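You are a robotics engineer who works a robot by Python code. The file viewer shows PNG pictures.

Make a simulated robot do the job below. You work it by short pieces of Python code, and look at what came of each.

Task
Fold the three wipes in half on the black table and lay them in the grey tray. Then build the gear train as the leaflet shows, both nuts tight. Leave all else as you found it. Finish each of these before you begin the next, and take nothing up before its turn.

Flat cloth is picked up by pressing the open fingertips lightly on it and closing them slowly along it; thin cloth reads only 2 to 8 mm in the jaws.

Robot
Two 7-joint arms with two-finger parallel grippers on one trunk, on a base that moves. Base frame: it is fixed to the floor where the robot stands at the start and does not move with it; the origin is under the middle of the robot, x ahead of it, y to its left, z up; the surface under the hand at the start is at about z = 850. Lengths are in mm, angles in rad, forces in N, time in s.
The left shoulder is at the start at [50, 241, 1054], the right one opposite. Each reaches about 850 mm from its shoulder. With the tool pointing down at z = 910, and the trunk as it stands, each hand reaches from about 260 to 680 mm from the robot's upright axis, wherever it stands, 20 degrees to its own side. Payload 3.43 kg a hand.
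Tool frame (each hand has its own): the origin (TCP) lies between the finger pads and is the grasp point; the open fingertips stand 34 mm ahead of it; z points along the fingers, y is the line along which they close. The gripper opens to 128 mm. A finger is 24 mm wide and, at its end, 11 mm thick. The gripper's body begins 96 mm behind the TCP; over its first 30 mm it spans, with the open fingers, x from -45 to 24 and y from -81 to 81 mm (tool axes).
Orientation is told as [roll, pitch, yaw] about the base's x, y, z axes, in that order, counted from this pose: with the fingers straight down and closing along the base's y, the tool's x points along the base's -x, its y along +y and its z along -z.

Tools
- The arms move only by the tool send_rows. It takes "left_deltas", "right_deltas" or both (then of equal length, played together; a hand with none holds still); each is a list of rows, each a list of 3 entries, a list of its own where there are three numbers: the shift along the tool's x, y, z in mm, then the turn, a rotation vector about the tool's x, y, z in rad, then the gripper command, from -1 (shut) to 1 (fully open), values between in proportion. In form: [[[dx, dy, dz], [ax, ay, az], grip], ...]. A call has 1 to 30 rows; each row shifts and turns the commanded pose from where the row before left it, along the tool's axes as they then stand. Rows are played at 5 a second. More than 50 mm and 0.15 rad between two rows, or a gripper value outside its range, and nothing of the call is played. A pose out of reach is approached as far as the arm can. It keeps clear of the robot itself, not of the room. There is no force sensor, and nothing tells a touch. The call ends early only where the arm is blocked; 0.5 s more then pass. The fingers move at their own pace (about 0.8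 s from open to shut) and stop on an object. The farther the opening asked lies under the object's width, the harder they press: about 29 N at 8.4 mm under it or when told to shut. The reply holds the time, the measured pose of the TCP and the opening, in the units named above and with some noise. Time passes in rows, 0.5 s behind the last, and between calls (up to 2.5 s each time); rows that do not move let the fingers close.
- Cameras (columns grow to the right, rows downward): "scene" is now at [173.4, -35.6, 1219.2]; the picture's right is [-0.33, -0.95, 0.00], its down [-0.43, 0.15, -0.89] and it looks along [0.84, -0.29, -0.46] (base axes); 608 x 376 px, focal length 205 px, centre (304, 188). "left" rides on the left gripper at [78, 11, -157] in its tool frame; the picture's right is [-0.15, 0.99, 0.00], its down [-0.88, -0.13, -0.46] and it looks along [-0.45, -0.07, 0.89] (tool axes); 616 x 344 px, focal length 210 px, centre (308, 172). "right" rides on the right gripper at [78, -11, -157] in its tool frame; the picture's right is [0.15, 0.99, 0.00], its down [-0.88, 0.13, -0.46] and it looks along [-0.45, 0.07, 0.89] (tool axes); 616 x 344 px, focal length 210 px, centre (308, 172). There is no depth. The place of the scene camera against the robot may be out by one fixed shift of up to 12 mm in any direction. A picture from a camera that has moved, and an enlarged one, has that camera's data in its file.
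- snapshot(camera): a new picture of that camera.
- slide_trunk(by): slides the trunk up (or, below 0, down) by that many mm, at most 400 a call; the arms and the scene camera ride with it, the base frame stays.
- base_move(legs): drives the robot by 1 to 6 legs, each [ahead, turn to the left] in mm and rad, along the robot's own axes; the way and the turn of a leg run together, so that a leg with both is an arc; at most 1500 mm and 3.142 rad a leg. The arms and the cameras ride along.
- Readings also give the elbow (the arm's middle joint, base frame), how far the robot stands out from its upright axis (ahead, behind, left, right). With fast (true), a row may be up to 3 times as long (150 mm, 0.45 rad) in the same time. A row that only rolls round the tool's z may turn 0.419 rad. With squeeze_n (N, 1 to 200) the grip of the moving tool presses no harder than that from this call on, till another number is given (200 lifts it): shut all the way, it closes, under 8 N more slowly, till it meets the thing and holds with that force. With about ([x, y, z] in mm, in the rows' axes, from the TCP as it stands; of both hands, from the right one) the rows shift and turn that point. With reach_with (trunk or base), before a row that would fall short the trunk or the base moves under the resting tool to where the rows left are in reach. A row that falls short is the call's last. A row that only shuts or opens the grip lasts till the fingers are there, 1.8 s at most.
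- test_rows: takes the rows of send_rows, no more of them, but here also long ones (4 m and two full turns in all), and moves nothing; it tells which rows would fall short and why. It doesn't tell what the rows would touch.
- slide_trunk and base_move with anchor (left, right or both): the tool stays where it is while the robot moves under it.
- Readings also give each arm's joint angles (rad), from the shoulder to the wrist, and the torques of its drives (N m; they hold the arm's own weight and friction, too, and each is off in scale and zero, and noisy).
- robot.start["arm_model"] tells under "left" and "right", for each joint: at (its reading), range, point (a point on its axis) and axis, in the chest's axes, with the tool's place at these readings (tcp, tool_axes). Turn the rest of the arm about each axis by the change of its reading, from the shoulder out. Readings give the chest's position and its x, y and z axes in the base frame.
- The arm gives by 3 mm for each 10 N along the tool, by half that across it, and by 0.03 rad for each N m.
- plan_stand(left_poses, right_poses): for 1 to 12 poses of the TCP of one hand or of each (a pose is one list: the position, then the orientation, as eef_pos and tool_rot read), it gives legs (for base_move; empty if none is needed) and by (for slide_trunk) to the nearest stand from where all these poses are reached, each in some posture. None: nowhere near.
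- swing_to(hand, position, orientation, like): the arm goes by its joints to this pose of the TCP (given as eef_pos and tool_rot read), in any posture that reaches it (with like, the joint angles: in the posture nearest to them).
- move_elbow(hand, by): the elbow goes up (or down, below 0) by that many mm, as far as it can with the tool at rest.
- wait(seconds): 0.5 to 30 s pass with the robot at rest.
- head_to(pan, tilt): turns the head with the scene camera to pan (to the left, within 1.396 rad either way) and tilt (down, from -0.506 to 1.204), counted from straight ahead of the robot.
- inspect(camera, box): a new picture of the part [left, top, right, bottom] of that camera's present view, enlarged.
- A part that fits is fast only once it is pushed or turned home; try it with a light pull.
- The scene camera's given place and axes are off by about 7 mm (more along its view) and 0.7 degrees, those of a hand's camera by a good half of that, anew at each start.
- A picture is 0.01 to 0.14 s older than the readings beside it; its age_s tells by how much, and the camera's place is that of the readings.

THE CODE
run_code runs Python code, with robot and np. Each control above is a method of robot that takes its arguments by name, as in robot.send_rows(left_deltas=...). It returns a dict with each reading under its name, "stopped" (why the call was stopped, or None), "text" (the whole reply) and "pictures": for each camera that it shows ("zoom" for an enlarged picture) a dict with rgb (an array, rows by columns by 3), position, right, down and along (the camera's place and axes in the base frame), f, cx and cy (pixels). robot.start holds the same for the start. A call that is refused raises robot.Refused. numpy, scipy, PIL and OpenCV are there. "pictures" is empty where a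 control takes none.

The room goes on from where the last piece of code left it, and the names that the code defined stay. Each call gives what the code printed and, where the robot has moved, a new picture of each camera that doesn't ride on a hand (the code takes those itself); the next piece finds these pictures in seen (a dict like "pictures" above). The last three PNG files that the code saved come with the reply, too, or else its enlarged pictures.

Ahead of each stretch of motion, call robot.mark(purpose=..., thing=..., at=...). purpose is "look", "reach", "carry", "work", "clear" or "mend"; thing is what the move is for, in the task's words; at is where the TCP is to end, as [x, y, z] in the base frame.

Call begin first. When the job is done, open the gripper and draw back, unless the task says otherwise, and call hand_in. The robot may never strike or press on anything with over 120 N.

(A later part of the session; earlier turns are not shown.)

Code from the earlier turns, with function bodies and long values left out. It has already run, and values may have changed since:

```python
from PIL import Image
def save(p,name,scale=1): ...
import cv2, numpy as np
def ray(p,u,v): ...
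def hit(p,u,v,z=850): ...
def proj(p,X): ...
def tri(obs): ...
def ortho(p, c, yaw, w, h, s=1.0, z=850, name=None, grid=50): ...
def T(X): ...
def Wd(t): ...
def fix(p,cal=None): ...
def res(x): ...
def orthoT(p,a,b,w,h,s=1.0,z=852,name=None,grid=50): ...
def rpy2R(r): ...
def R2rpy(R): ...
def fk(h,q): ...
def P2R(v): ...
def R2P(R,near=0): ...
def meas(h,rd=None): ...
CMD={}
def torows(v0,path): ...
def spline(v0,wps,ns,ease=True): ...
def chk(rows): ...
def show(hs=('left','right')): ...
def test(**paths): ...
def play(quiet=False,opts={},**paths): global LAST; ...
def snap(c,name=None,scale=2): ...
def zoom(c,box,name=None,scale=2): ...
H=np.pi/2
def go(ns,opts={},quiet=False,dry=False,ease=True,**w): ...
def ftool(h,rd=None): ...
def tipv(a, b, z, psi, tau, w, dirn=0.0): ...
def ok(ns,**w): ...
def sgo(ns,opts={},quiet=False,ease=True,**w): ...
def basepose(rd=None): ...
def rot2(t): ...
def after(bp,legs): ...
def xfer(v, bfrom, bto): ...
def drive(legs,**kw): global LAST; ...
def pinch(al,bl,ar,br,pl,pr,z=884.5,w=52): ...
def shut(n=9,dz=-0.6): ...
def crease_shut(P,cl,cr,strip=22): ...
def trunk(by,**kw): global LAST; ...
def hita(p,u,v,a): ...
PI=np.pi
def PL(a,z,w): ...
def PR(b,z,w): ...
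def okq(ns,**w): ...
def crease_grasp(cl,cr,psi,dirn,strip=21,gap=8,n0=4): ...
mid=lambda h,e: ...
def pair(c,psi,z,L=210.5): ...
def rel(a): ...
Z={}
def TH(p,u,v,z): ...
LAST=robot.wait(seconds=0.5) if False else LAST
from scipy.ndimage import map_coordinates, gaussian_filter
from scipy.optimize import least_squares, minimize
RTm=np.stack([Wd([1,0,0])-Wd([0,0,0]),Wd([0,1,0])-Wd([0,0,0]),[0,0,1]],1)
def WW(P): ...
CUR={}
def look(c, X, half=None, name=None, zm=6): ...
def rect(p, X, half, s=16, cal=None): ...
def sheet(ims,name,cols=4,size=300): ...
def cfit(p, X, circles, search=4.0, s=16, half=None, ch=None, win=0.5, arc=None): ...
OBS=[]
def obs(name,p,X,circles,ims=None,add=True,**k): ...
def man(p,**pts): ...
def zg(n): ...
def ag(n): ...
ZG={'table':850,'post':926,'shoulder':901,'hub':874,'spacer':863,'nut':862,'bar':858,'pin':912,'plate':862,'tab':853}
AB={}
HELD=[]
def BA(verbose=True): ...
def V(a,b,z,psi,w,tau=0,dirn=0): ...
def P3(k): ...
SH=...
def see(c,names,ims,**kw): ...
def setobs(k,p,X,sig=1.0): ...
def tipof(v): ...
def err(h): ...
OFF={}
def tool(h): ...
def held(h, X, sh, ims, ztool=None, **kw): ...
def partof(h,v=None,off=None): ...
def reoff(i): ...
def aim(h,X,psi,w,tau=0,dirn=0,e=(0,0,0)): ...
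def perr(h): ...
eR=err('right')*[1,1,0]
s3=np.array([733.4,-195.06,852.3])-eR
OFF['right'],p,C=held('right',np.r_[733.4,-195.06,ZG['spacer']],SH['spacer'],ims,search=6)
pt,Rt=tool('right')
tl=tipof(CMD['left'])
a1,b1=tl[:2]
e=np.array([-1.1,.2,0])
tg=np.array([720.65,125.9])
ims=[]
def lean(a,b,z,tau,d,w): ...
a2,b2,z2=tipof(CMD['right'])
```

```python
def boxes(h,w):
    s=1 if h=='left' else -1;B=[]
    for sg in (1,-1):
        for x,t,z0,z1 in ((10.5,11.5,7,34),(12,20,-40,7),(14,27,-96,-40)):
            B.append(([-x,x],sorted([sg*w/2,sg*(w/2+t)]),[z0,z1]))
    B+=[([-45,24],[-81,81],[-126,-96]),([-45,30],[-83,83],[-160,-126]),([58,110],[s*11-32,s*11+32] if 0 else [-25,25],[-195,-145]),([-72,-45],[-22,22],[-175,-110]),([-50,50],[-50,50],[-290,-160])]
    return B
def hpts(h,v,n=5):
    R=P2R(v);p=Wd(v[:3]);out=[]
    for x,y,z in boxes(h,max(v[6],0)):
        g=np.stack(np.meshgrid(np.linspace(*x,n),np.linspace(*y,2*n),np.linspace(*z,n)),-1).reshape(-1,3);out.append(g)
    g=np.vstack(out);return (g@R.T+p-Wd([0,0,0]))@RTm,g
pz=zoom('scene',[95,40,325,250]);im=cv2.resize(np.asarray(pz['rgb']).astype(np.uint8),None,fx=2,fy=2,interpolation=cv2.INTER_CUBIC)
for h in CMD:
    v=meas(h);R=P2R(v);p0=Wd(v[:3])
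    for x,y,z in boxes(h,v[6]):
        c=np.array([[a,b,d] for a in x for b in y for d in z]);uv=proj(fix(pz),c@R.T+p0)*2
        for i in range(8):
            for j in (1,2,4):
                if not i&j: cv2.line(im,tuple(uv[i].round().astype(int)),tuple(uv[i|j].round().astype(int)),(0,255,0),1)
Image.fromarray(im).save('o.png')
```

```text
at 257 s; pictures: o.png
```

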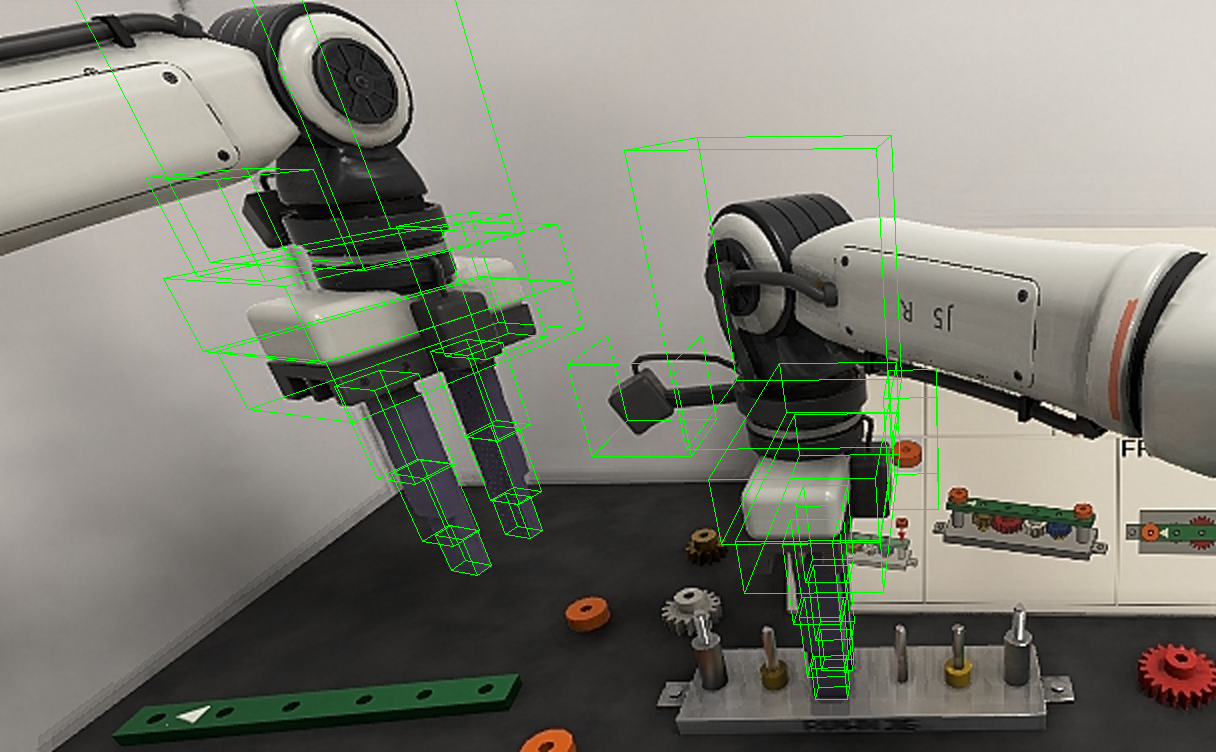

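```python
def boxes(h,w):
    B=[]
    for sg in (1,-1):
        for x,t,z0,z1 in ((10.5,11.5,7,34),(12,23,-40,7),(13,27,-96,-40)):
            B.append(([-x,x],sorted([sg*w/2,sg*(w/2+t)]),[z0,z1]))
    return B+[([-25,25],[-81,81],[-160,-96]),([58,104],[-27,27],[-190,-143]),([-47,-25],[-22,22],[-170,-100]),([-45,45],[-45,45],[-280,-160])]
def dleaf(P):
    a0=805+(P[:,1]+247)*(9/423);n=np.array([-263,152.]);n/=np.linalg.norm(n)
    df=(P[:,0]-a0)*n[0]+(P[:,2]-851)*n[1];db=np.maximum(-248-P[:,1],P[:,1]-177)
    d=np.stack([df,db],1);return np.linalg.norm(np.clip(d,0,None),axis=1)+np.minimum(d.max(1),0)
def clr(h,v):
    P,g=hpts(h,v,9);d=dleaf(P);i=d.argmin();return round(float(d[i]),1),g[i].round(0)
for tau in (.22,.28,.34,.4):
    for d in (-.15,0,.15,.3):
        print(tau,d,clr('right',lean(869,-293.4,854,tau,d,27)),clr('right',lean(869,-293.4,874,tau,d,27)))
```

```text
0.22 -0.15 (1.1, array([-13., -40., -40.])) (3.0, array([  0., -40., -40.]))
0.22 0 (4.9, array([  6., -40., -40.])) (4.9, array([ 10., -40., -40.]))
0.22 0.15 (5.9, array([ 13., -40., -40.])) (6.1, array([ 13., -40., -40.]))
0.22 0.3 (1.0, array([ 104.,  -27., -143.])) (8.8, array([ 12., -36.,   7.]))
0.28 -0.15 (1.1, array([-10., -40., -40.])) (3.2, array([  3., -40., -40.]))
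0.28 0 (4.9, array([  6., -40., -47.])) (4.9, array([ 13., -40., -40.]))
0.28 0.15 (6.5, array([ 13., -40., -40.])) (8.5, array([ 13., -40., -40.]))
0.28 0.3 (9.1, array([ 13., -40., -40.])) (9.3, array([ 12., -36.,   7.]))
0.34 -0.15 (1.2, array([ -3., -40., -40.])) (3.1, array([ 10., -40., -40.]))
0.34 0 (4.9, array([ 10., -40., -40.])) (6.2, array([ 13., -40., -40.]))
0.34 0.15 (7.2, array([ 13., -40., -40.])) (9.0, array([ 12., -36.,   7.]))
0.34 0.3 (9.8, array([ 12., -36.,   7.])) (9.8, array([ 12., -36.,   7.]))
0.4 -0.15 (1.0, array([  0., -40., -40.])) (3.4, array([ 13., -40., -40.]))
0.4 0 (4.9, array([ 10., -40., -40.])) (8.7, array([ 13., -40., -40.]))
0.4 0.15 (8.2, array([ 13., -40., -40.])) (9.2, array([ 12., -36.,   7.]))
0.4 0.3 (10.4, array([ 12., -36.,   7.])) (10.4, array([ 12., -36.,   7.]))
at 257 s; pictures: none, as the robot has not moved
```

```python
def pathclr(h,ns,wps,v0=None):
    p=spline(CMD[h] if v0 is None else v0,wps,[3*n for n in ns]);c=[clr(h,v) for v in p];i=int(np.argmin([x[0] for x in c]));return c[i],i/3
BA(False);print(AB['S4'])
TAU,DD=.34,.25;S4=AB['S4']
back=lambda X,s,tau,d:np.array(X,float)+s*np.array([-np.sin(tau)*np.cos(d),-np.sin(tau)*np.sin(d),np.cos(tau)])
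wps=[V(a2,b2-3,930,-H,27),V(728,-10,945,-1.9,27),lean(752,-190,940,.15,.75,26),lean(810,-298,918,.3,.33,26),lean(*back([*S4,854.5],26,TAU,DD)+[0,-2,0],TAU,DD,26)]
print(pathclr('right',[3,3,4,3,3],wps))
robot.mark(purpose='clear',thing='yellow spacer on the second pin',at=Wd([a2,b2,920]).tolist())
go([3],right=[V(a2,b2,z2+3,-H,27)],ease=False,quiet=True)
robot.mark(purpose='reach',thing='last yellow spacer',at=Wd([858,-296,886]).tolist())
sgo([3,3,4,3,3],right=wps)
ims=[];see('right',['S4','blue'],ims,search=5)
sheet(ims,'o.png',cols=2);save(CUR['right'][1],'r.png',2)
```

```text
[ 868.   -293.36]
((14.1, array([ 12., -36.,   7.])), 15.333333333333334)
t 262.8 chest [ 178.35   60.33 1057.1 ]
right meas [ 848.61 -299.56  908.6    -2.89    0.09   -0.32   26.5 ] d [-0.    0.75 -2.47] elb [ 477. -356. 1118.] q [ 1.83  0.66 -1.87  0.87 -1.29  1.27 -0.08] tq [14.42 -0.59  4.43 -1.57  0.09 -0.64  0.04]
S4 right [ 868.46 -293.46  861.63] r [9.03 4.4 ] e 0.022
blue right [ 811.68 -339.94  871.65] r [10.74  4.71] e 0.115
at 263 s; pictures: scene, o.png, r.png
```

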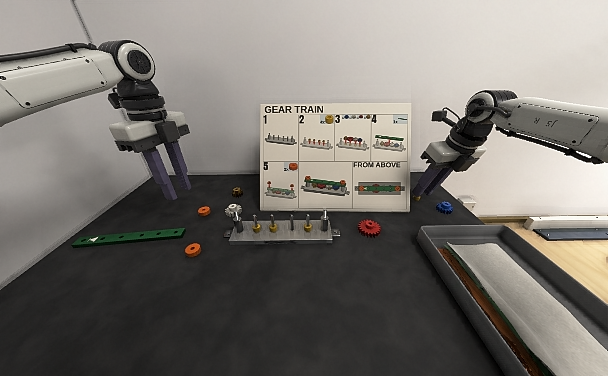

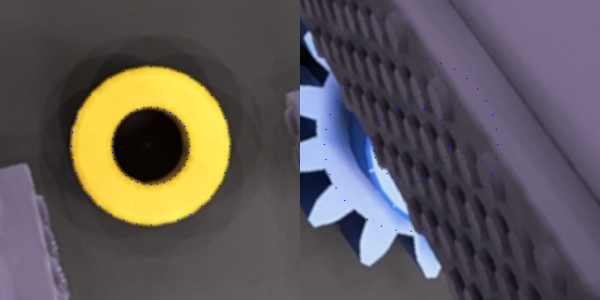

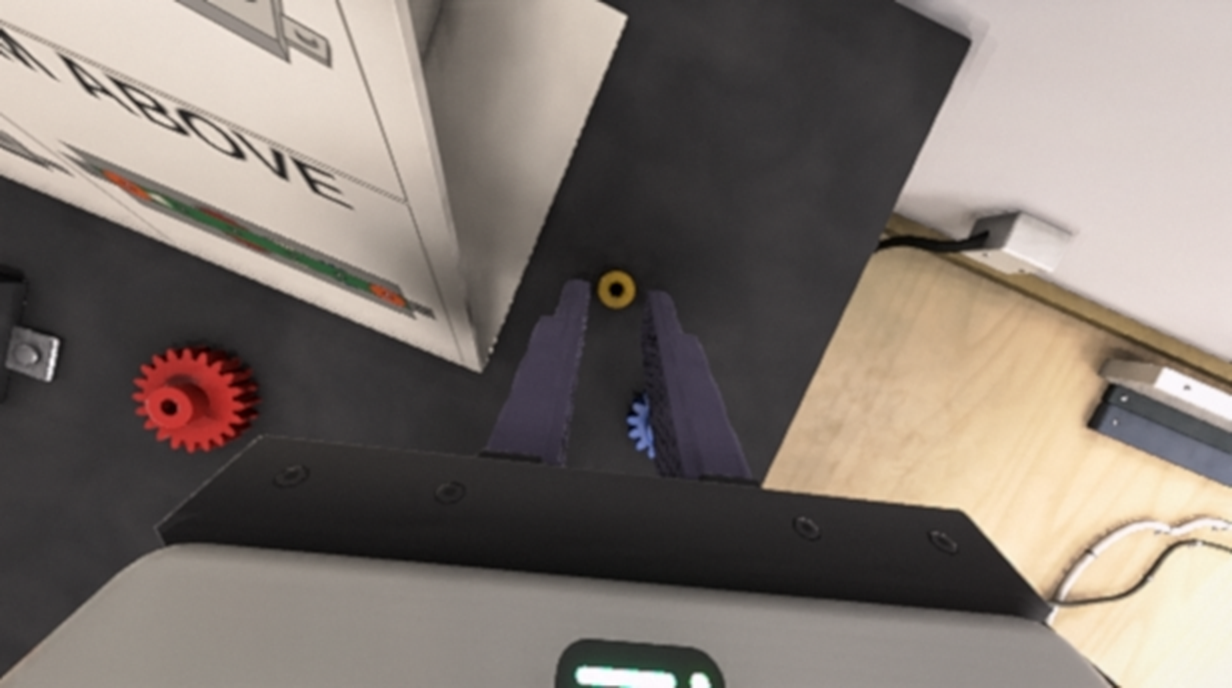

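```python
OBS.pop()
pc=CUR['right'][1];print(TH(pc,481/2,372/2,851),TH(pc,626/2,18/2,851))
e=err('right');print(e)
d=np.array([np.cos(DD),np.sin(DD)])
g=np.r_[np.array([868.46,-293.46])+0.5*d,854.6]-e*[1,1,.8]
go([3],right=[lean(*g,TAU,DD,25)])
print(tipof(meas('right')),err('right'))
```

```text
[ 798.83 -242.22  851.  ] [ 992.36 -247.72  851.  ]
[-0.39  0.95 -2.58]
t 264.2 chest [ 178.28   60.41 1057.  ]
right meas [ 858.15 -295.77  886.4    -2.89    0.09   -0.33   25.4 ] d [-0.19  1.32 -2.31] elb [ 484. -349. 1107.] q [ 1.78  0.63 -1.87  0.83 -1.29  1.23 -0.09] tq [14.51 -0.69  4.58 -1.65  0.19 -0.51 -0.01]
[ 868.99 -292.77  854.31] [-0.34  1.51 -2.35]
at 264 s; pictures: scene
```

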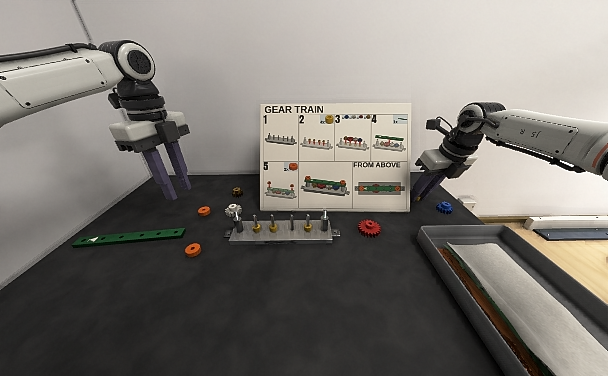

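```python
go([3],right=[lean(*g+[0,-.5,.1],TAU,DD,6)],ease=False)
ims=[]
OFF['right'],p,C=held('right',np.r_[868.46,-293.46,ZG['spacer']],SH['spacer'],ims,search=6)
look('right',C,name='z1.png');sheet(ims,'o.png',cols=1,size=400)
```

```text
t 265.6 chest [ 178.28   60.41 1057.  ]
right meas [ 858.13 -297.04  886.4    -2.89    0.09   -0.33   16.8 ] d [-0.22  0.55 -2.41] elb [ 483. -349. 1107.] q [ 1.78  0.63 -1.87  0.83 -1.29  1.23 -0.1 ] tq [14.42 -0.53  4.42 -1.71  0.22 -0.57 -0.01]
held right [ 868.57 -293.65  861.63] r [9.03 4.42] e 0.035
right in tool [ 2.16 -0.52 27.  ]
at 266 s; pictures: scene, z1.png, o.png
```

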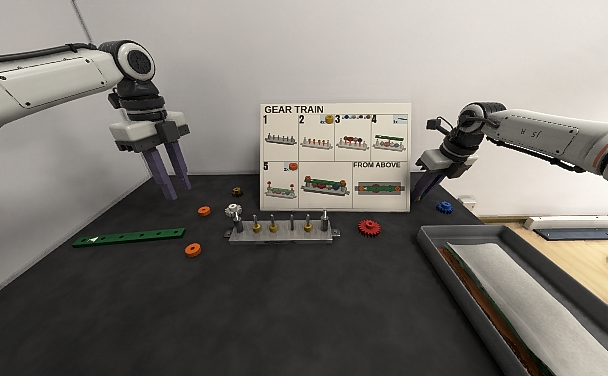

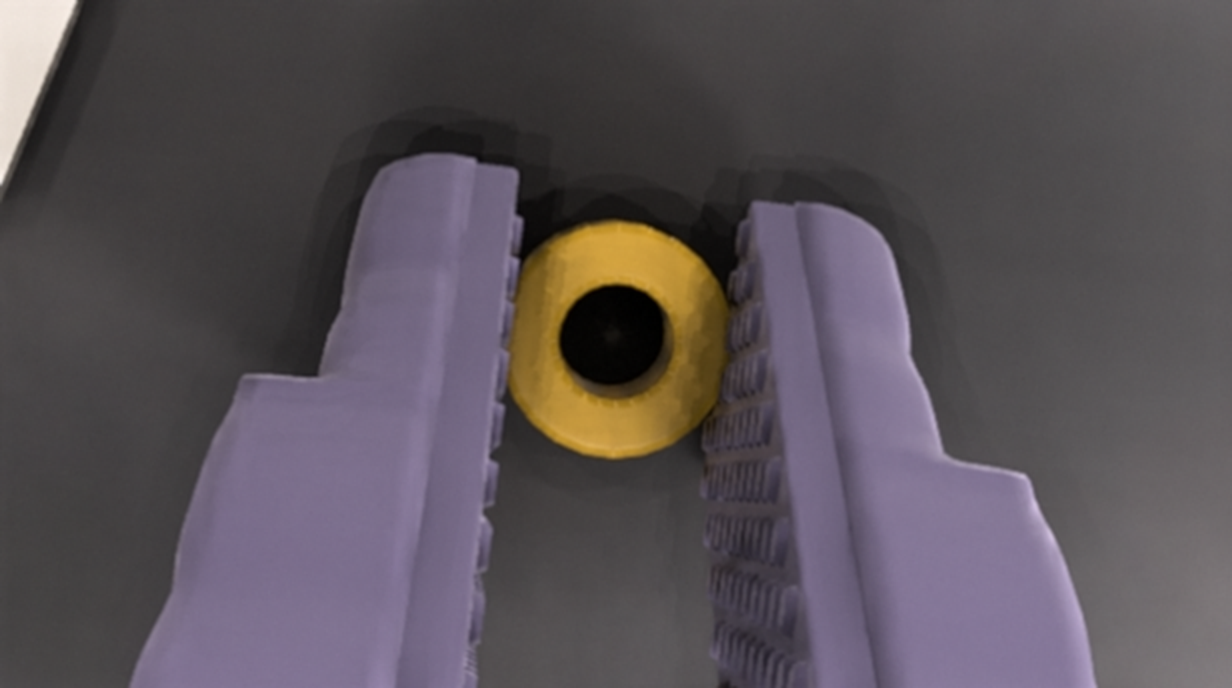

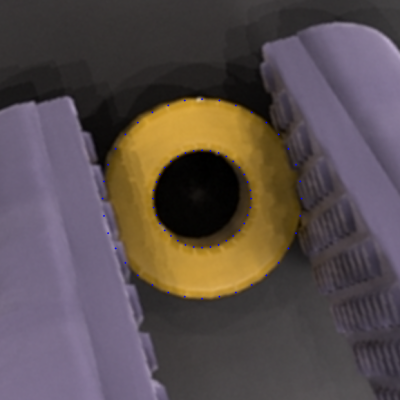

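```python
def aimL(h,X,tau,d,w,e=(0,0,0)): return aim(h,X,-PI+d,w,tau,d,e)
X0=partof('right',CMD['right'])
wps=[aimL('right',back(X0,28,TAU,DD)+[0,-2,0],TAU,DD,6),aimL('right',[808,-290,930],TAU,.4,6),aimL('right',[750,-170,946],TAU,.9,6),aimL('right',[724,0,948],TAU,1.4,6),aimL('right',[721,60,944],TAU,H,6),aimL('right',[*AB['p3'],928.5],TAU,H,6)]
ns=[2,3,4,4,2,2]
print(pathclr('right',ns,wps))
l0=CMD['left'].copy();lw=np.array(V(*AB['white'],890,-H,33));print(clr('left',lw),clr('left',V(*AB['white'],863,-H,33)))
robot.mark(purpose='carry',thing='last yellow spacer onto the third pin',at=Wd([721,70,950]).tolist())
sgo(ns,right=wps,left=[l0,l0,l0*.85+lw*.15,l0*.35+lw*.65+[0,0,8,0,0,0,0],l0*.1+lw*.9+[0,0,4,0,0,0,0],lw])
print('part',partof('right'),'pin',AB['p3'],perr('right'))
ims=[]
held('right',partof('right'),SH['spacer'],ims,ztool=OFF['right'][2],search=2)
see('right',['p2','p4'],ims,search=1.5,half=7)
see('left',['white'],ims,search=2)
sheet(ims,'o.png',cols=4)
look('right',P3('p3'),name='z1.png');
```

```text
((21.6, array([ 13., -30., -40.])), 0.0)
(53.7, array([-25.,  81., -96.])) (50.2, array([-25.,  81., -96.]))
t 269.5 chest [ 178.21   60.34 1057.1 ]
right meas [720.5   68.72 952.5   -1.57   0.34   0.01  16.8 ] d [-1.   -0.39 -0.74] elb [ 521. -232. 1145.] q [ 1.87  0.22 -1.68  1.13 -1.07  1.39 -0.69] tq [13.66  1.97  5.49 -1.45  0.42 -0.57 -0.01]
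left meas [808.49 252.41 924.    -1.57   0.     0.    34.2 ] d [-0.13  0.62  0.  ] elb [ 528.  354. 1122.] q [ 1.8   0.24 -1.73  0.65  1.79 -1.68 -1.16] tq [17.2  -0.05  3.51  0.28 -0.13  0.13  0.02]
part [719.71  79.81 927.79] pin [720.98  80.14] [-1.27 -0.34 -0.71]
held right [719.52  79.71 927.79] r [8.83 4.4 ] e 0.129
right in tool [ 2.05 -0.72 27.  ]
p2 right [720.63 126.66 908.42] r [2.56] e 0.019
p4 right [721.02  42.16 908.42] r [2.26] e 0.105
white left [808.66 251.86 871.65] r [4.47] e 0.018
at 269 s; pictures: scene, o.png, z1.png
```

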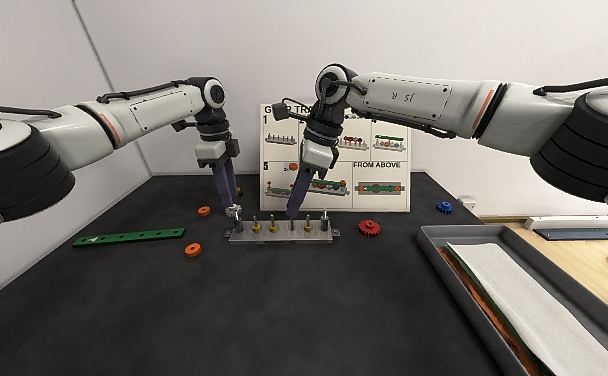

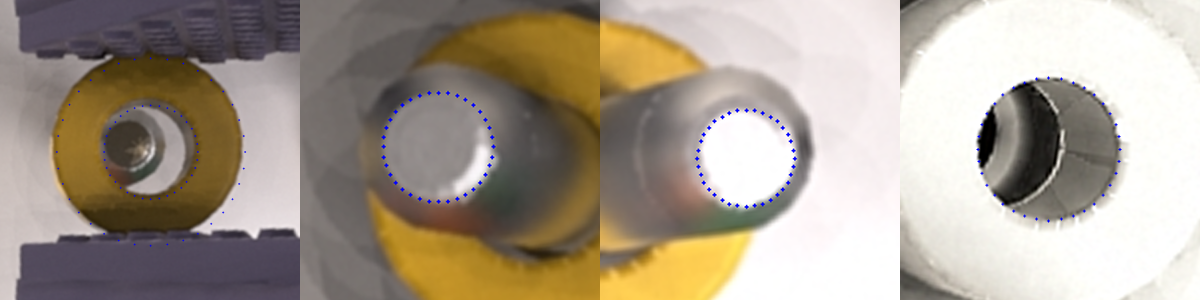

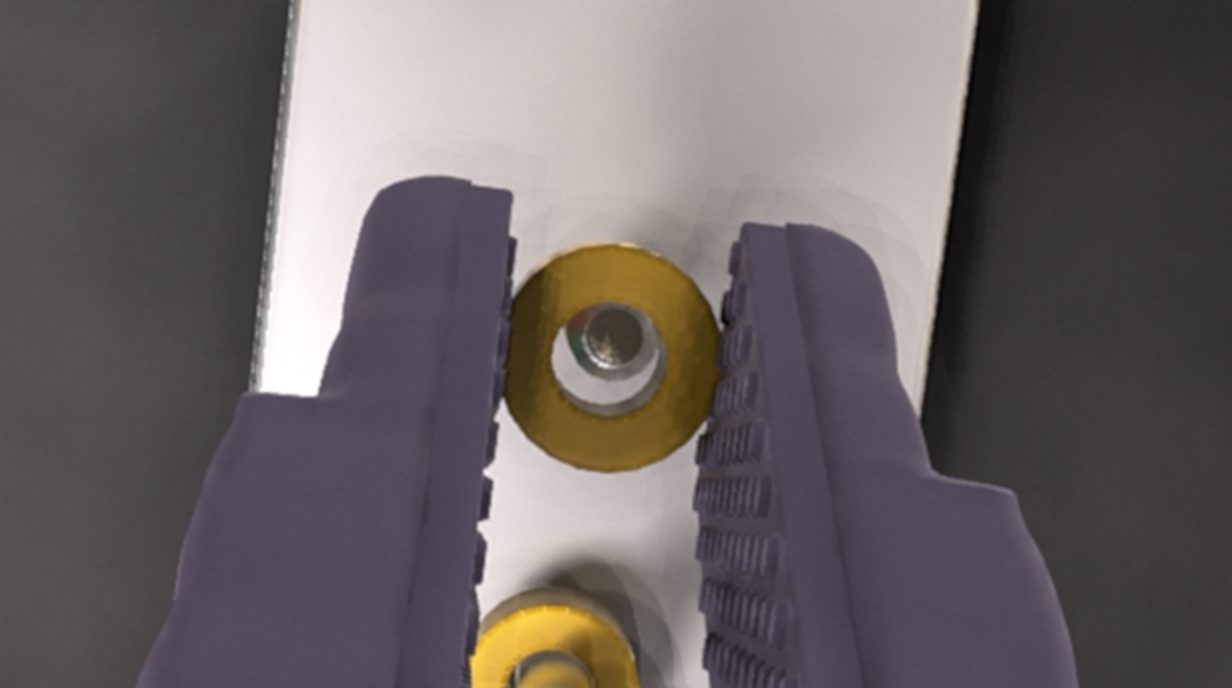

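```python
OBS[:]=[(o[0],o[1],o[2],1.0) if (zg(o[0]) in('pin','post') and len(o)==3) else o for o in OBS]
e=np.array([-1.25,-.1,-.4]);tg=np.array([720.9,80.55])
go([2,2,4],right=[aimL('right',[*tg,921],TAU,H,6,e=e),aimL('right',[*tg,912],TAU,H,6,e=e),aimL('right',[*tg,874.7],TAU,H,6,e=e)])
print('part',partof('right'),'pin',tg,perr('right'))
ims=[];see('right',['p3'],ims,search=1.5,half=7);OBS[-1]=OBS[-1]+(1.0,)
look('right',partof('right'),name='z1.png');look('scene',P3('p3'),name='z2.png',zm=5)
pw=look('left',P3('white'),name='z3.png')
```

```text
t 271.5 chest [ 178.14   60.41 1057.1 ]
right meas [721.37  69.98 900.2   -1.57   0.34   0.01  16.8 ] d [-1.3   0.37  0.36] elb [ 527. -236. 1120.] q [ 1.79  0.24 -1.72  1.18 -1.12  1.3  -0.68] tq [12.46  1.41  5.05 -1.06  0.23 -0.46  0.04]
part [720.61  81.11 875.51] pin [720.9   80.55] [-1.54  0.46  0.41]
p3 right [721.08  80.79 908.42] r [2.55] e 0.065
at 272 s; pictures: scene, z1.png, z2.png, z3.png
```

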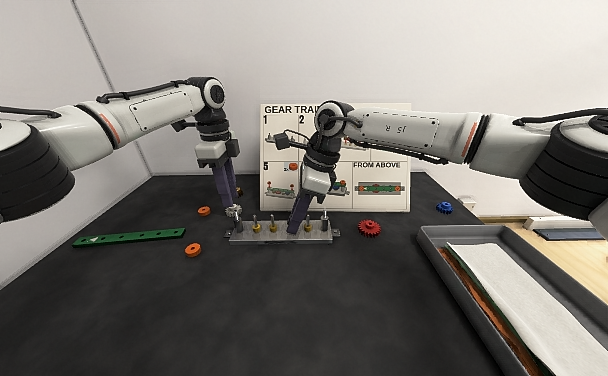

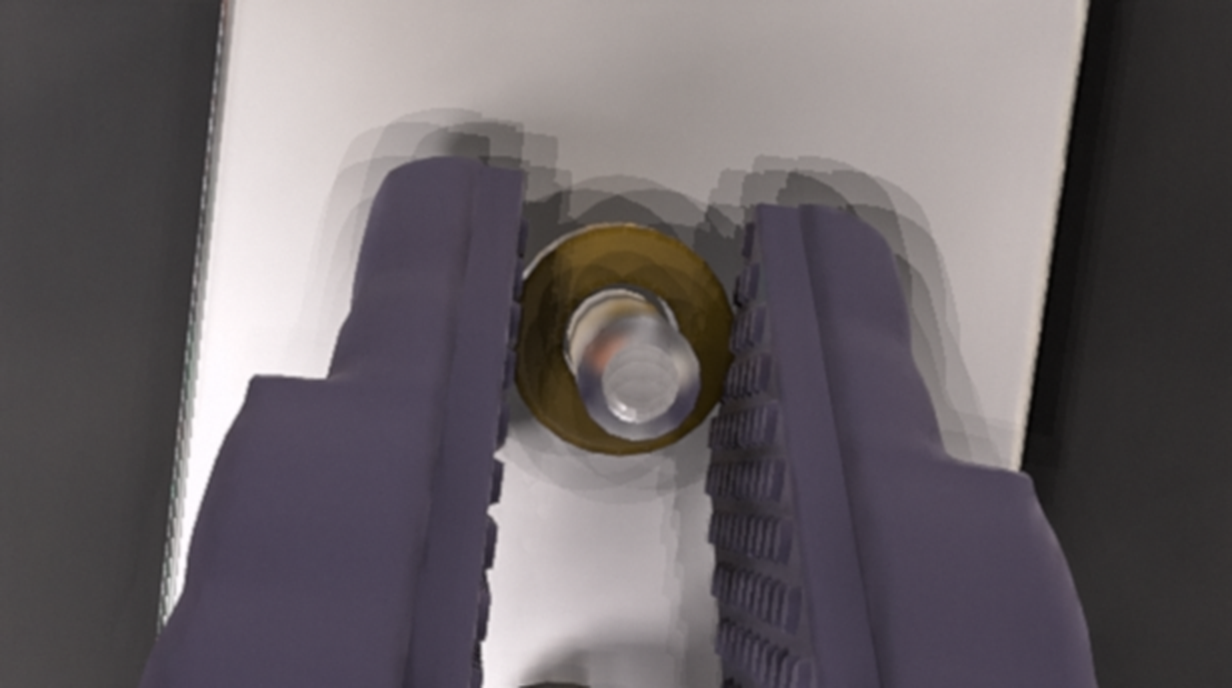

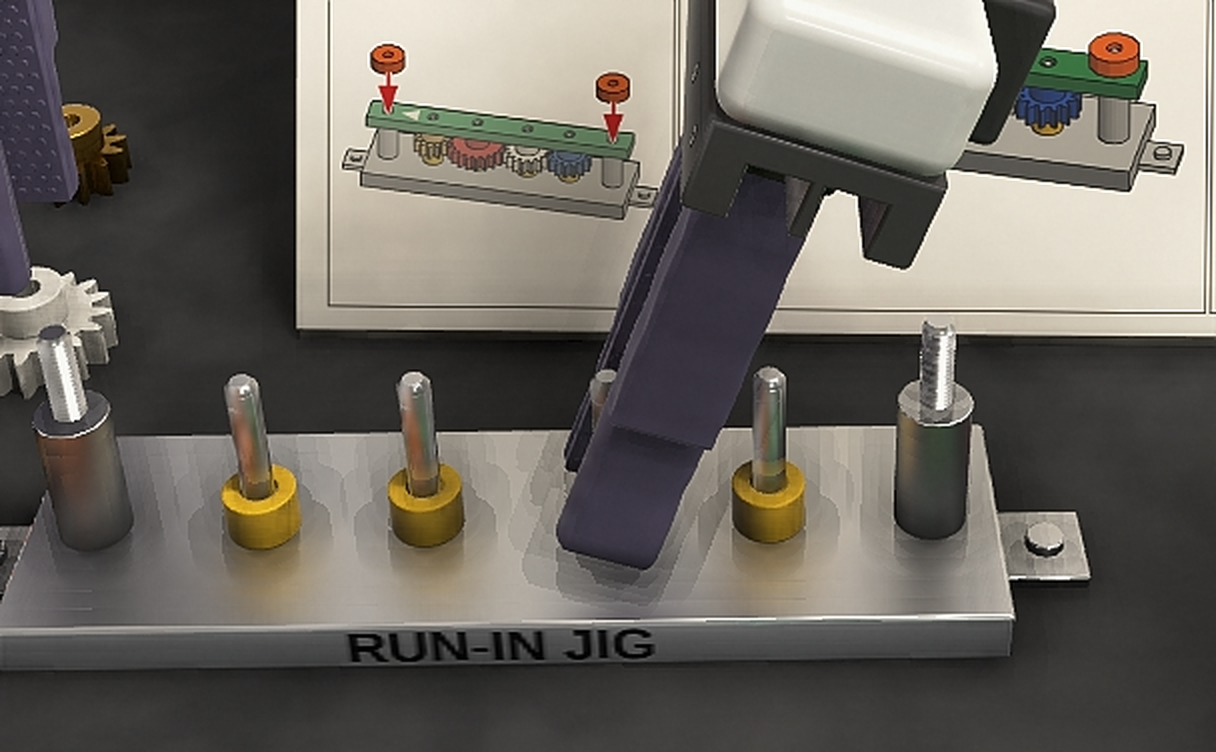

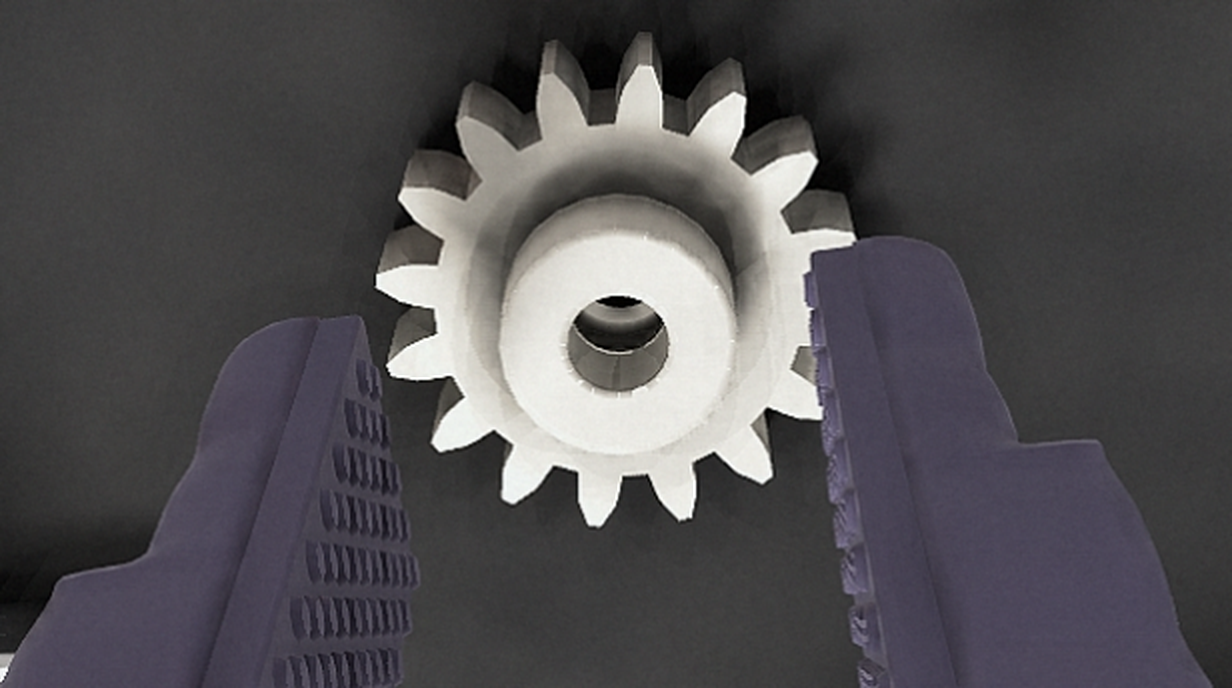

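```python
ims=[rect(pw,[808.66,251.86,z],26,s=12) for z in (860,862)]
for im in ims:
    n=im.shape[0];c=(n-1)/2
    for r in (16.9,20,22.5):
        for t in np.linspace(0,2*PI,180): cv2.circle(im,(int(round(c+r*12*np.cos(t))),int(round(c+r*12*np.sin(t)))),0,(255,0,0),-1)
sheet(ims,'o.png',cols=2,size=624)
```

```text
at 272 s; pictures: o.png
```

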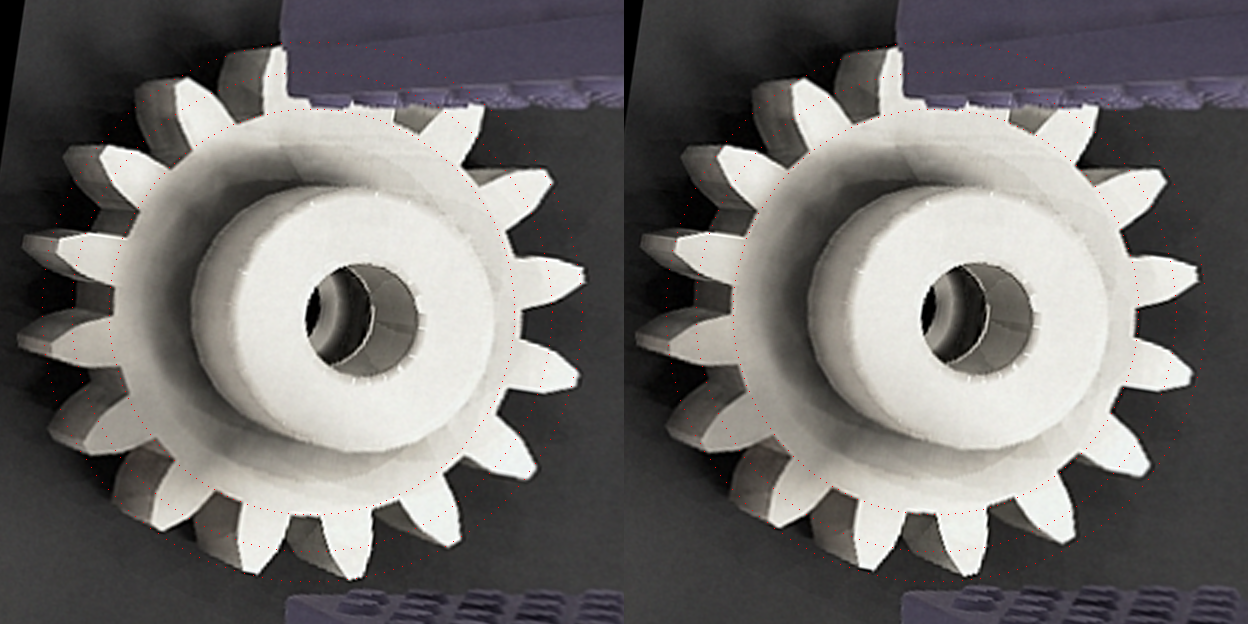

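```python
NT={'brass':12,'red':20,'white':16,'blue':14};PIN={'brass':'p1','red':'p2','white':'p3','blue':'p4'}
PROF=np.array([[-2.6,1.78],[-1.8,1.78],[-1.0,1.72],[-.2,1.55],[.6,1.25],[1.4,.85]])
def phase(p,g,C,ims=None,s=12,slack=.4):
    N=NT[g];rp=N*1.25;half=rp+6
    im=rect(p,C,half,s);n=im.shape[0];c0=(n-1)/2
    f=gaussian_filter(im.astype(float),(1.3,1.3,0))
    def smp(r,t,da,db): return np.stack([map_coordinates(f[...,k],[c0-(r*np.cos(t)+da)*s,c0-(r*np.sin(t)+db)*s],order=1) for k in range(3)],-1)
    r=(rp+PROF[:,0])[:,None];ht=PROF[:,1][:,None]/r;k=np.arange(N)[None,:]*2*PI/N
    def score(x):
        t=x[0]+k;sc=0
        for sg in (1,-1):
            i=smp(r+0*t,t+sg*(ht-.3/r),x[1],x[2]);o=smp(r+0*t,t+sg*(ht+.3/r),x[1],x[2]);m=smp(r+0*t,t+0*ht,x[1],x[2])
            sc+=(np.sqrt(np.linalg.norm(i-o,axis=-1))-.6*np.sqrt(np.linalg.norm(i-m,axis=-1))).mean()
        return sc
    ts=np.linspace(0,2*PI/N,48,endpoint=False);t0=ts[np.argmax([score([t,0,0]) for t in ts])]
    sol=minimize(lambda x:-score([x[0]/rp,x[1],x[2]])+.3*(x[1]**2+x[2]**2)/slack**2*.2,[t0*rp,0,0],method='Nelder-Mead',options=dict(initial_simplex=np.array([t0*rp,0,0])+np.vstack([np.zeros(3),np.eye(3)*.2]),xatol=.01,fatol=1e-3))
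    th=(sol.x[0]/rp)%(2*PI/N)
    if ims is not None:
        out=im.copy()
        for sg in (1,-1):
            t=th+k+sg*ht
            for y,x in zip((c0-(r*np.cos(t)+sol.x[1])*s).ravel(),(c0-(r*np.sin(t)+sol.x[2])*s).ravel()): cv2.circle(out,(int(round(x)),int(round(y))),2,(0,255,0),-1)
        ims.append(out)
    print(g,'phase',round(th,3),'shift',sol.x[1:].round(2),'score',round(-sol.fun,2))
    return th
def wrapp(x,p): return (x+p/2)%p-p/2
def meshturn(g,th,g2,th2):
    # turn that gear g (phase th) needs to mesh with g2 (phase th2)
    A,B=AB[PIN[g]],AB[PIN[g2]];phi=np.arctan2(B[1]-A[1],B[0]-A[0]);P=2.5*PI
    s=NT[g]*1.25*(th-phi)+NT[g2]*1.25*(th2-phi-PI)
    return -wrapp(s-P/2,P)/(NT[g]*1.25)
BA(False);ZF=ZG['hub']-9.8
ims=[];PH={}
PH['white']=phase(pw,'white',[808.66,251.86,ZF],ims)
PH['red']=phase(Z['r249.2red'],'red',[731.26,-111.86,ZF],ims)
PH['brass']=phase(Z['B_l_brass'],'brass',[*AB['brass'],ZF],ims)
sheet(ims,'o.png',cols=3,size=420)
print('red needs',meshturn('red',PH['red'],'white',PH['white']))
OBS[:]=OBS;print({k:AB[k].round(2) for k in ('p1','p2','p3','p4','red','white','brass','blue','L','R')},ZG)
```

```text
white phase 0.141 shift [0.08 0.12] score 22.93
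red phase 0.28 shift [0.1  0.12] score 14.4
brass phase 0.405 shift [-0.13  0.22] score 15.06
red needs 0.09594485399180439
{'p1': array([720.18, 166.7 ]), 'p2': array([720.52, 126.05]), 'p3': array([720.97,  80.09]), 'p4': array([721.31,  41.84]), 'red': array([ 731.59, -111.69]), 'white': array([808.65, 251.74]), 'brass': array([899.86, 265.86]), 'blue': array([ 811. , -344.9]), 'L': array([719.76, 208.54]), 'R': array([721.91,   2.43])} {'table': np.float64(851.0104894072849), 'post': np.float64(924.4863878343593), 'shoulder': np.float64(900.185589166576), 'hub': np.float64(872.4255295255489), 'spacer': np.float64(862.3882329919074), 'nut': np.float64(866.4141360969984), 'bar': np.float64(860.3041844491554), 'pin': np.float64(909.2348644612329), 'plate': np.float64(863.7166145474868), 'tab': np.float64(853.474711243218)}
at 272 s; pictures: o.png
```

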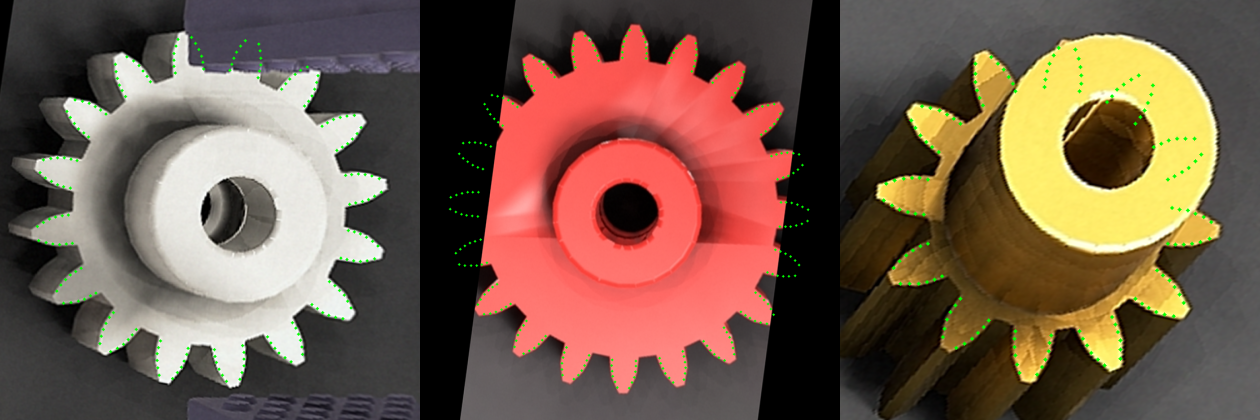

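```python
ZF=ZG['hub']-10
t0=tipof(CMD['right'])
robot.mark(purpose='clear',thing='yellow spacer on the third pin',at=Wd([721,66,920]).tolist())
go([3],right=[lean(*t0+[0,-.5,3],TAU,H,28)],ease=False,quiet=True)
eL=err('left')*[1,1,0];w0=np.r_[AB['white'],863.4]-eL
robot.mark(purpose='reach',thing='white gear and red gear',at=Wd([*AB['white'],897]).tolist())
PR=-H-.096
sgo([3,3,3],right=[lean(t0[0],t0[1]-16,926,.28,H,30),tipv(726,-35,938,-H-.05,.1,33,H),V(*AB['red']+[.9,0],890,PR,34)],
   left=[V(*w0+[0,0,9],-H,32),V(*w0+[0,0,.2],-H,27),V(*w0,-H,8)])
ims=[]
OFF['left'],p,C=held('left',P3('white'),SH['nut'],ims,search=5)
PH['white']=phase(p,'white',[C[0],C[1],ZF],ims);PSI={'left':meas('left')[3]}
see('right',['red'],ims,search=2)
PH['red']=phase(Z['r'+str(LAST['time_s'])+'red'],'red',[*AB['red'],ZF],ims)
sheet(ims,'o.png',cols=4);look('scene',P3('p3'),name='z2.png',zm=5);print(tipof(meas('left')),err('right'))
```

```text
t 275.2 chest [ 178.28   60.41 1056.4 ]
right meas [ 731.79 -111.67  923.1    -1.67    0.      0.01   33.6 ] d [-0.7   0.02 -0.9 ] elb [ 498. -299. 1152.] q [ 1.93  0.45 -1.85  1.23 -1.22  1.57 -0.74] tq [13.42  0.42  5.28 -1.89  0.09 -0.19 -0.05]
left meas [809.12 251.9  897.7   -1.57   0.     0.    19.5 ] d [0.34 0.79 0.3 ] elb [ 529.  358. 1114.] q [ 1.77  0.25 -1.78  0.69  1.82 -1.62 -1.15] tq [17.16 -0.54  3.61 -0.31 -0.1   0.08 -0.03]
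held left [808.49 251.74 872.43] r [4.46] e 0.036
left in tool [-0.21 -0.55 25.28]
white phase 0.14 shift [0.   0.03] score 9.97
red right [ 731.48 -111.7   872.43] r [10.39  4.45] e 0.027
red phase 0.28 shift [-0.08  0.04] score 13.69
[809.02 251.97 863.7 ] [-0.93  0.11 -0.9 ]
at 275 s; pictures: scene, o.png, z2.png
```

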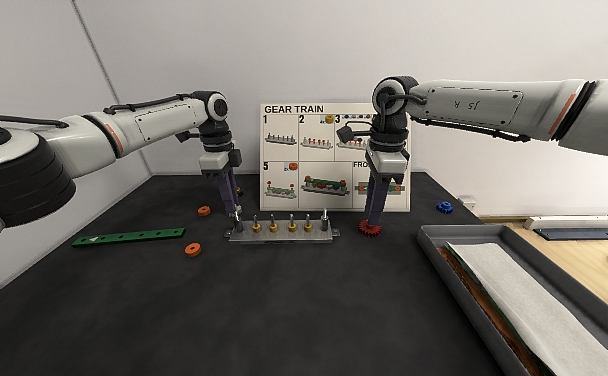

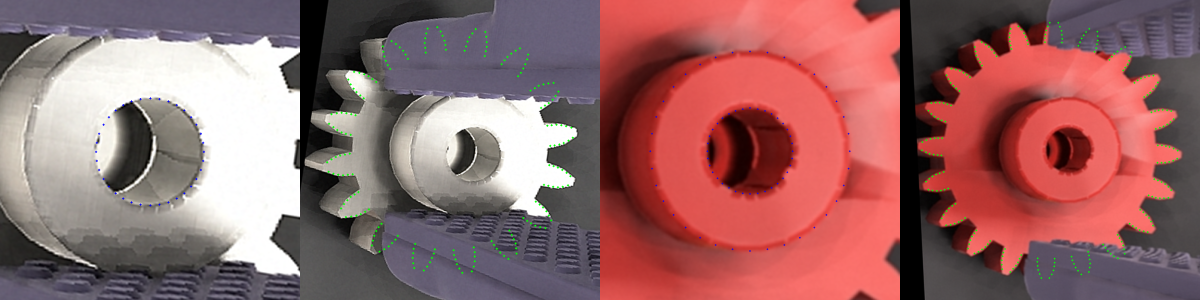

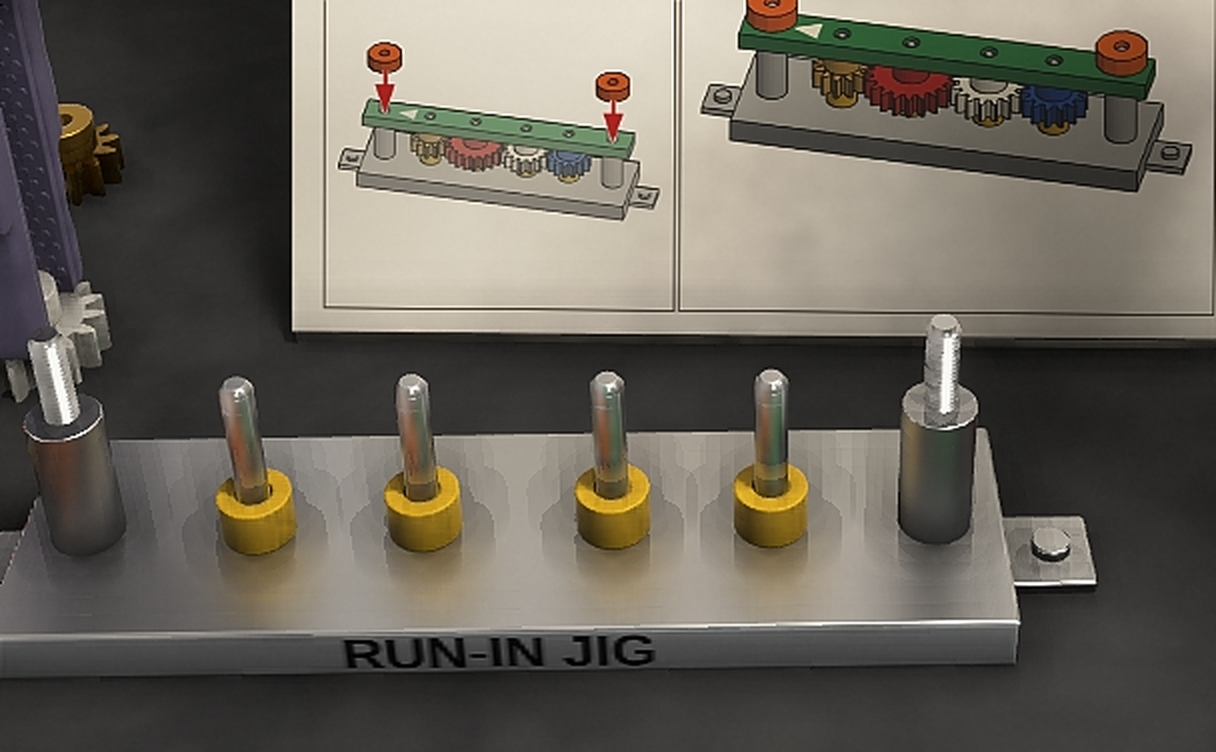

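```python
ZH=ZG['pin']+22+6
wps=[aim('left',[803,245,905],-H,8),aim('left',[765,170,941],-H,8),aim('left',[728,95,942],-H,8),aim('left',[*AB['p3'],ZH],-H,8)];ns=[2,3,3,2]
print(pathclr('left',ns,wps))
eR=np.array([-.9,.2,-.5]);r0=np.r_[731.5,-111.7,863.4]-eR
robot.mark(purpose='carry',thing='white gear onto the third pin',at=Wd([*AB['p3'],962]).tolist())
sgo(ns,left=wps,right=[V(*r0+[0,0,14],PR,33),V(*r0+[0,0,.3],PR,29),V(*r0+[0,0,.05],PR,16),V(*r0,PR,8)])
print('part',partof('left'),'pin',AB['p3'],perr('left'))
ims=[]
held('left',partof('left'),SH['nut'],ims,ztool=OFF['left'][2],search=2)
see('left',['p1','p2'],ims,search=1.5,half=7)
OFF['right'],p,C=held('right',P3('red'),SH['hub'],ims,search=5)
PH['red']=phase(p,'red',[C[0],C[1],ZF],ims);PSI['right']=meas('right')[3]
sheet(ims,'o.png',cols=5);look('left',P3('p3'),name='z1.png',zm=5);print(tipof(meas('right')))
```

```text
((49.4, array([-25.,  81., -96.])), 0.0)
t 277.7 chest [ 178.28   60.41 1057.2 ]
left meas [720.85  80.6  962.1   -1.57   0.     0.    19.5 ] d [-0.67  0.29 -0.41] elb [ 522.  303. 1160.] q [ 1.92  0.07 -1.71  0.98  1.92 -1.68 -0.67] tq [15.37  1.62  4.71 -0.69 -0.18  0.15  0.03]
right meas [ 731.94 -111.39  897.3    -1.66    0.      0.01   19.9 ] d [-0.46  0.51 -0.6 ] elb [ 501. -302. 1142.] q [ 1.89  0.46 -1.86  1.26 -1.25  1.53 -0.73] tq [13.65  0.58  5.35 -1.85  0.21 -0.18  0.02]
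part [720.22  80.38 936.83] pin [720.97  80.09] [-0.75  0.29 -0.41]
held left [720.24  80.21 936.83] r [4.47] e 0.026
left in tool [-0.39 -0.52 25.28]
p1 left [720.17 166.78 909.23] r [2.53] e 0.033
p2 left [720.35 125.62 909.23] r [2.09] e 0.078
held right [ 731.64 -110.89  872.43] r [10.18  4.76] e 0.073
right in tool [ 0.42 -0.12 24.88]
red phase 0.276 shift [-0.1 -0.3] score 9.02
[ 731.64 -111.3   863.3 ]
at 278 s; pictures: scene, o.png, z1.png
```

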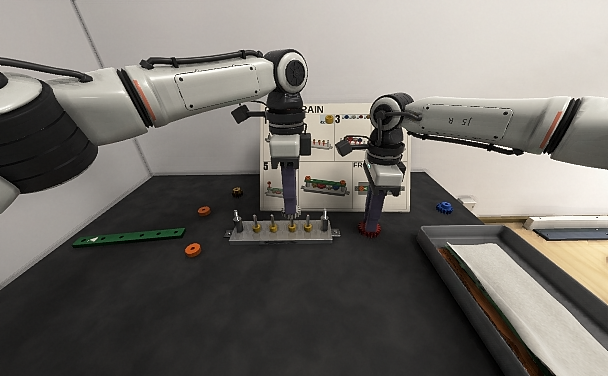

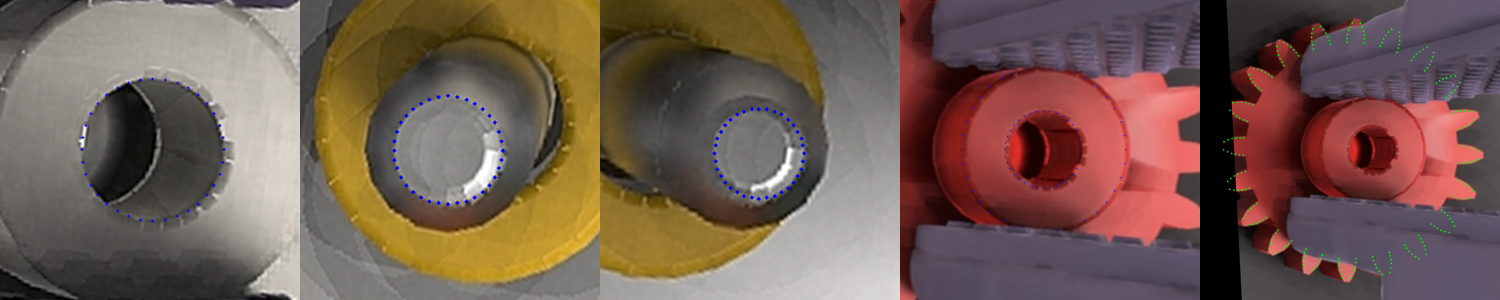

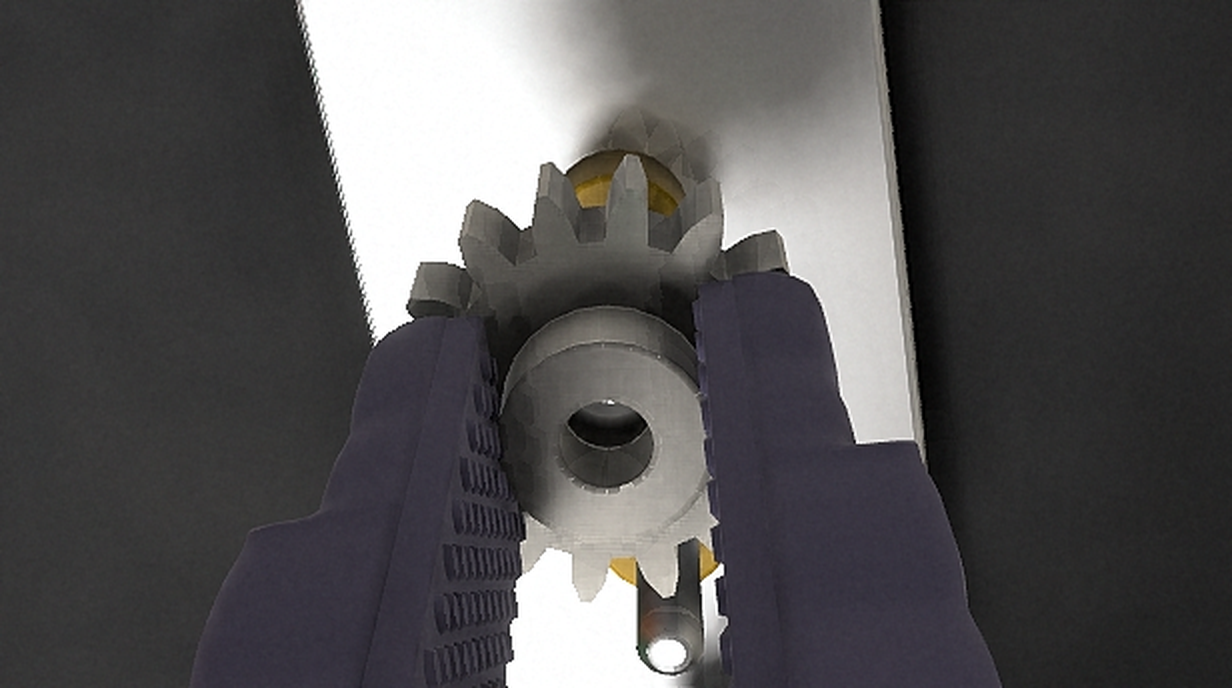

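```python
OBS[:]=[(o[0],o[1],o[2],1.0) if (zg(o[0]) in('pin','post') and len(o)==3) else o for o in OBS]
OFF['left'][0]=-.3
e=np.array([-.4,.3,0]);tg=np.array([720.85,79.9]);ZS=ZG['table']+46
go([2,2,4],left=[aim('left',[*tg,ZH-5.5],-H,8,e=e),aim('left',[*tg,ZH-14],-H,8,e=e),aim('left',[*tg,ZS],-H,8,e=e)])
print('part',partof('left'),'pin',tg,perr('left'))
ims=[];see('left',['p3'],ims,search=1.5,half=7);OBS[-1]=OBS[-1]+(1.0,)
OFF['right'],p,C=held('right',P3('red'),SH['nut'],ims,search=2,ch=[1,0,0])
sheet(ims,'o.png',cols=2);look('left',partof('left'),name='z1.png',zm=5);
```

```text
t 279.4 chest [ 178.21   60.34 1057.3 ]
left meas [721.41  80.31 923.5   -1.57   0.     0.    19.5 ] d [-0.39  0.4   1.21] elb [ 529.  309. 1141.] q [ 1.85  0.09 -1.72  1.03  1.87 -1.61 -0.64] tq [13.6   1.19  4.2  -0.15 -0.21  0.22  0.02]
part [720.81  80.01 898.23] pin [720.85  79.9 ] [-0.44  0.41  1.21]
p3 left [720.89  79.95 909.23] r [2.12] e 0.043
held right [ 731.48 -111.37  872.43] r [4.44] e 0.057
right in tool [-0.07 -0.23 25.08]
at 279 s; pictures: scene, o.png, z1.png
```

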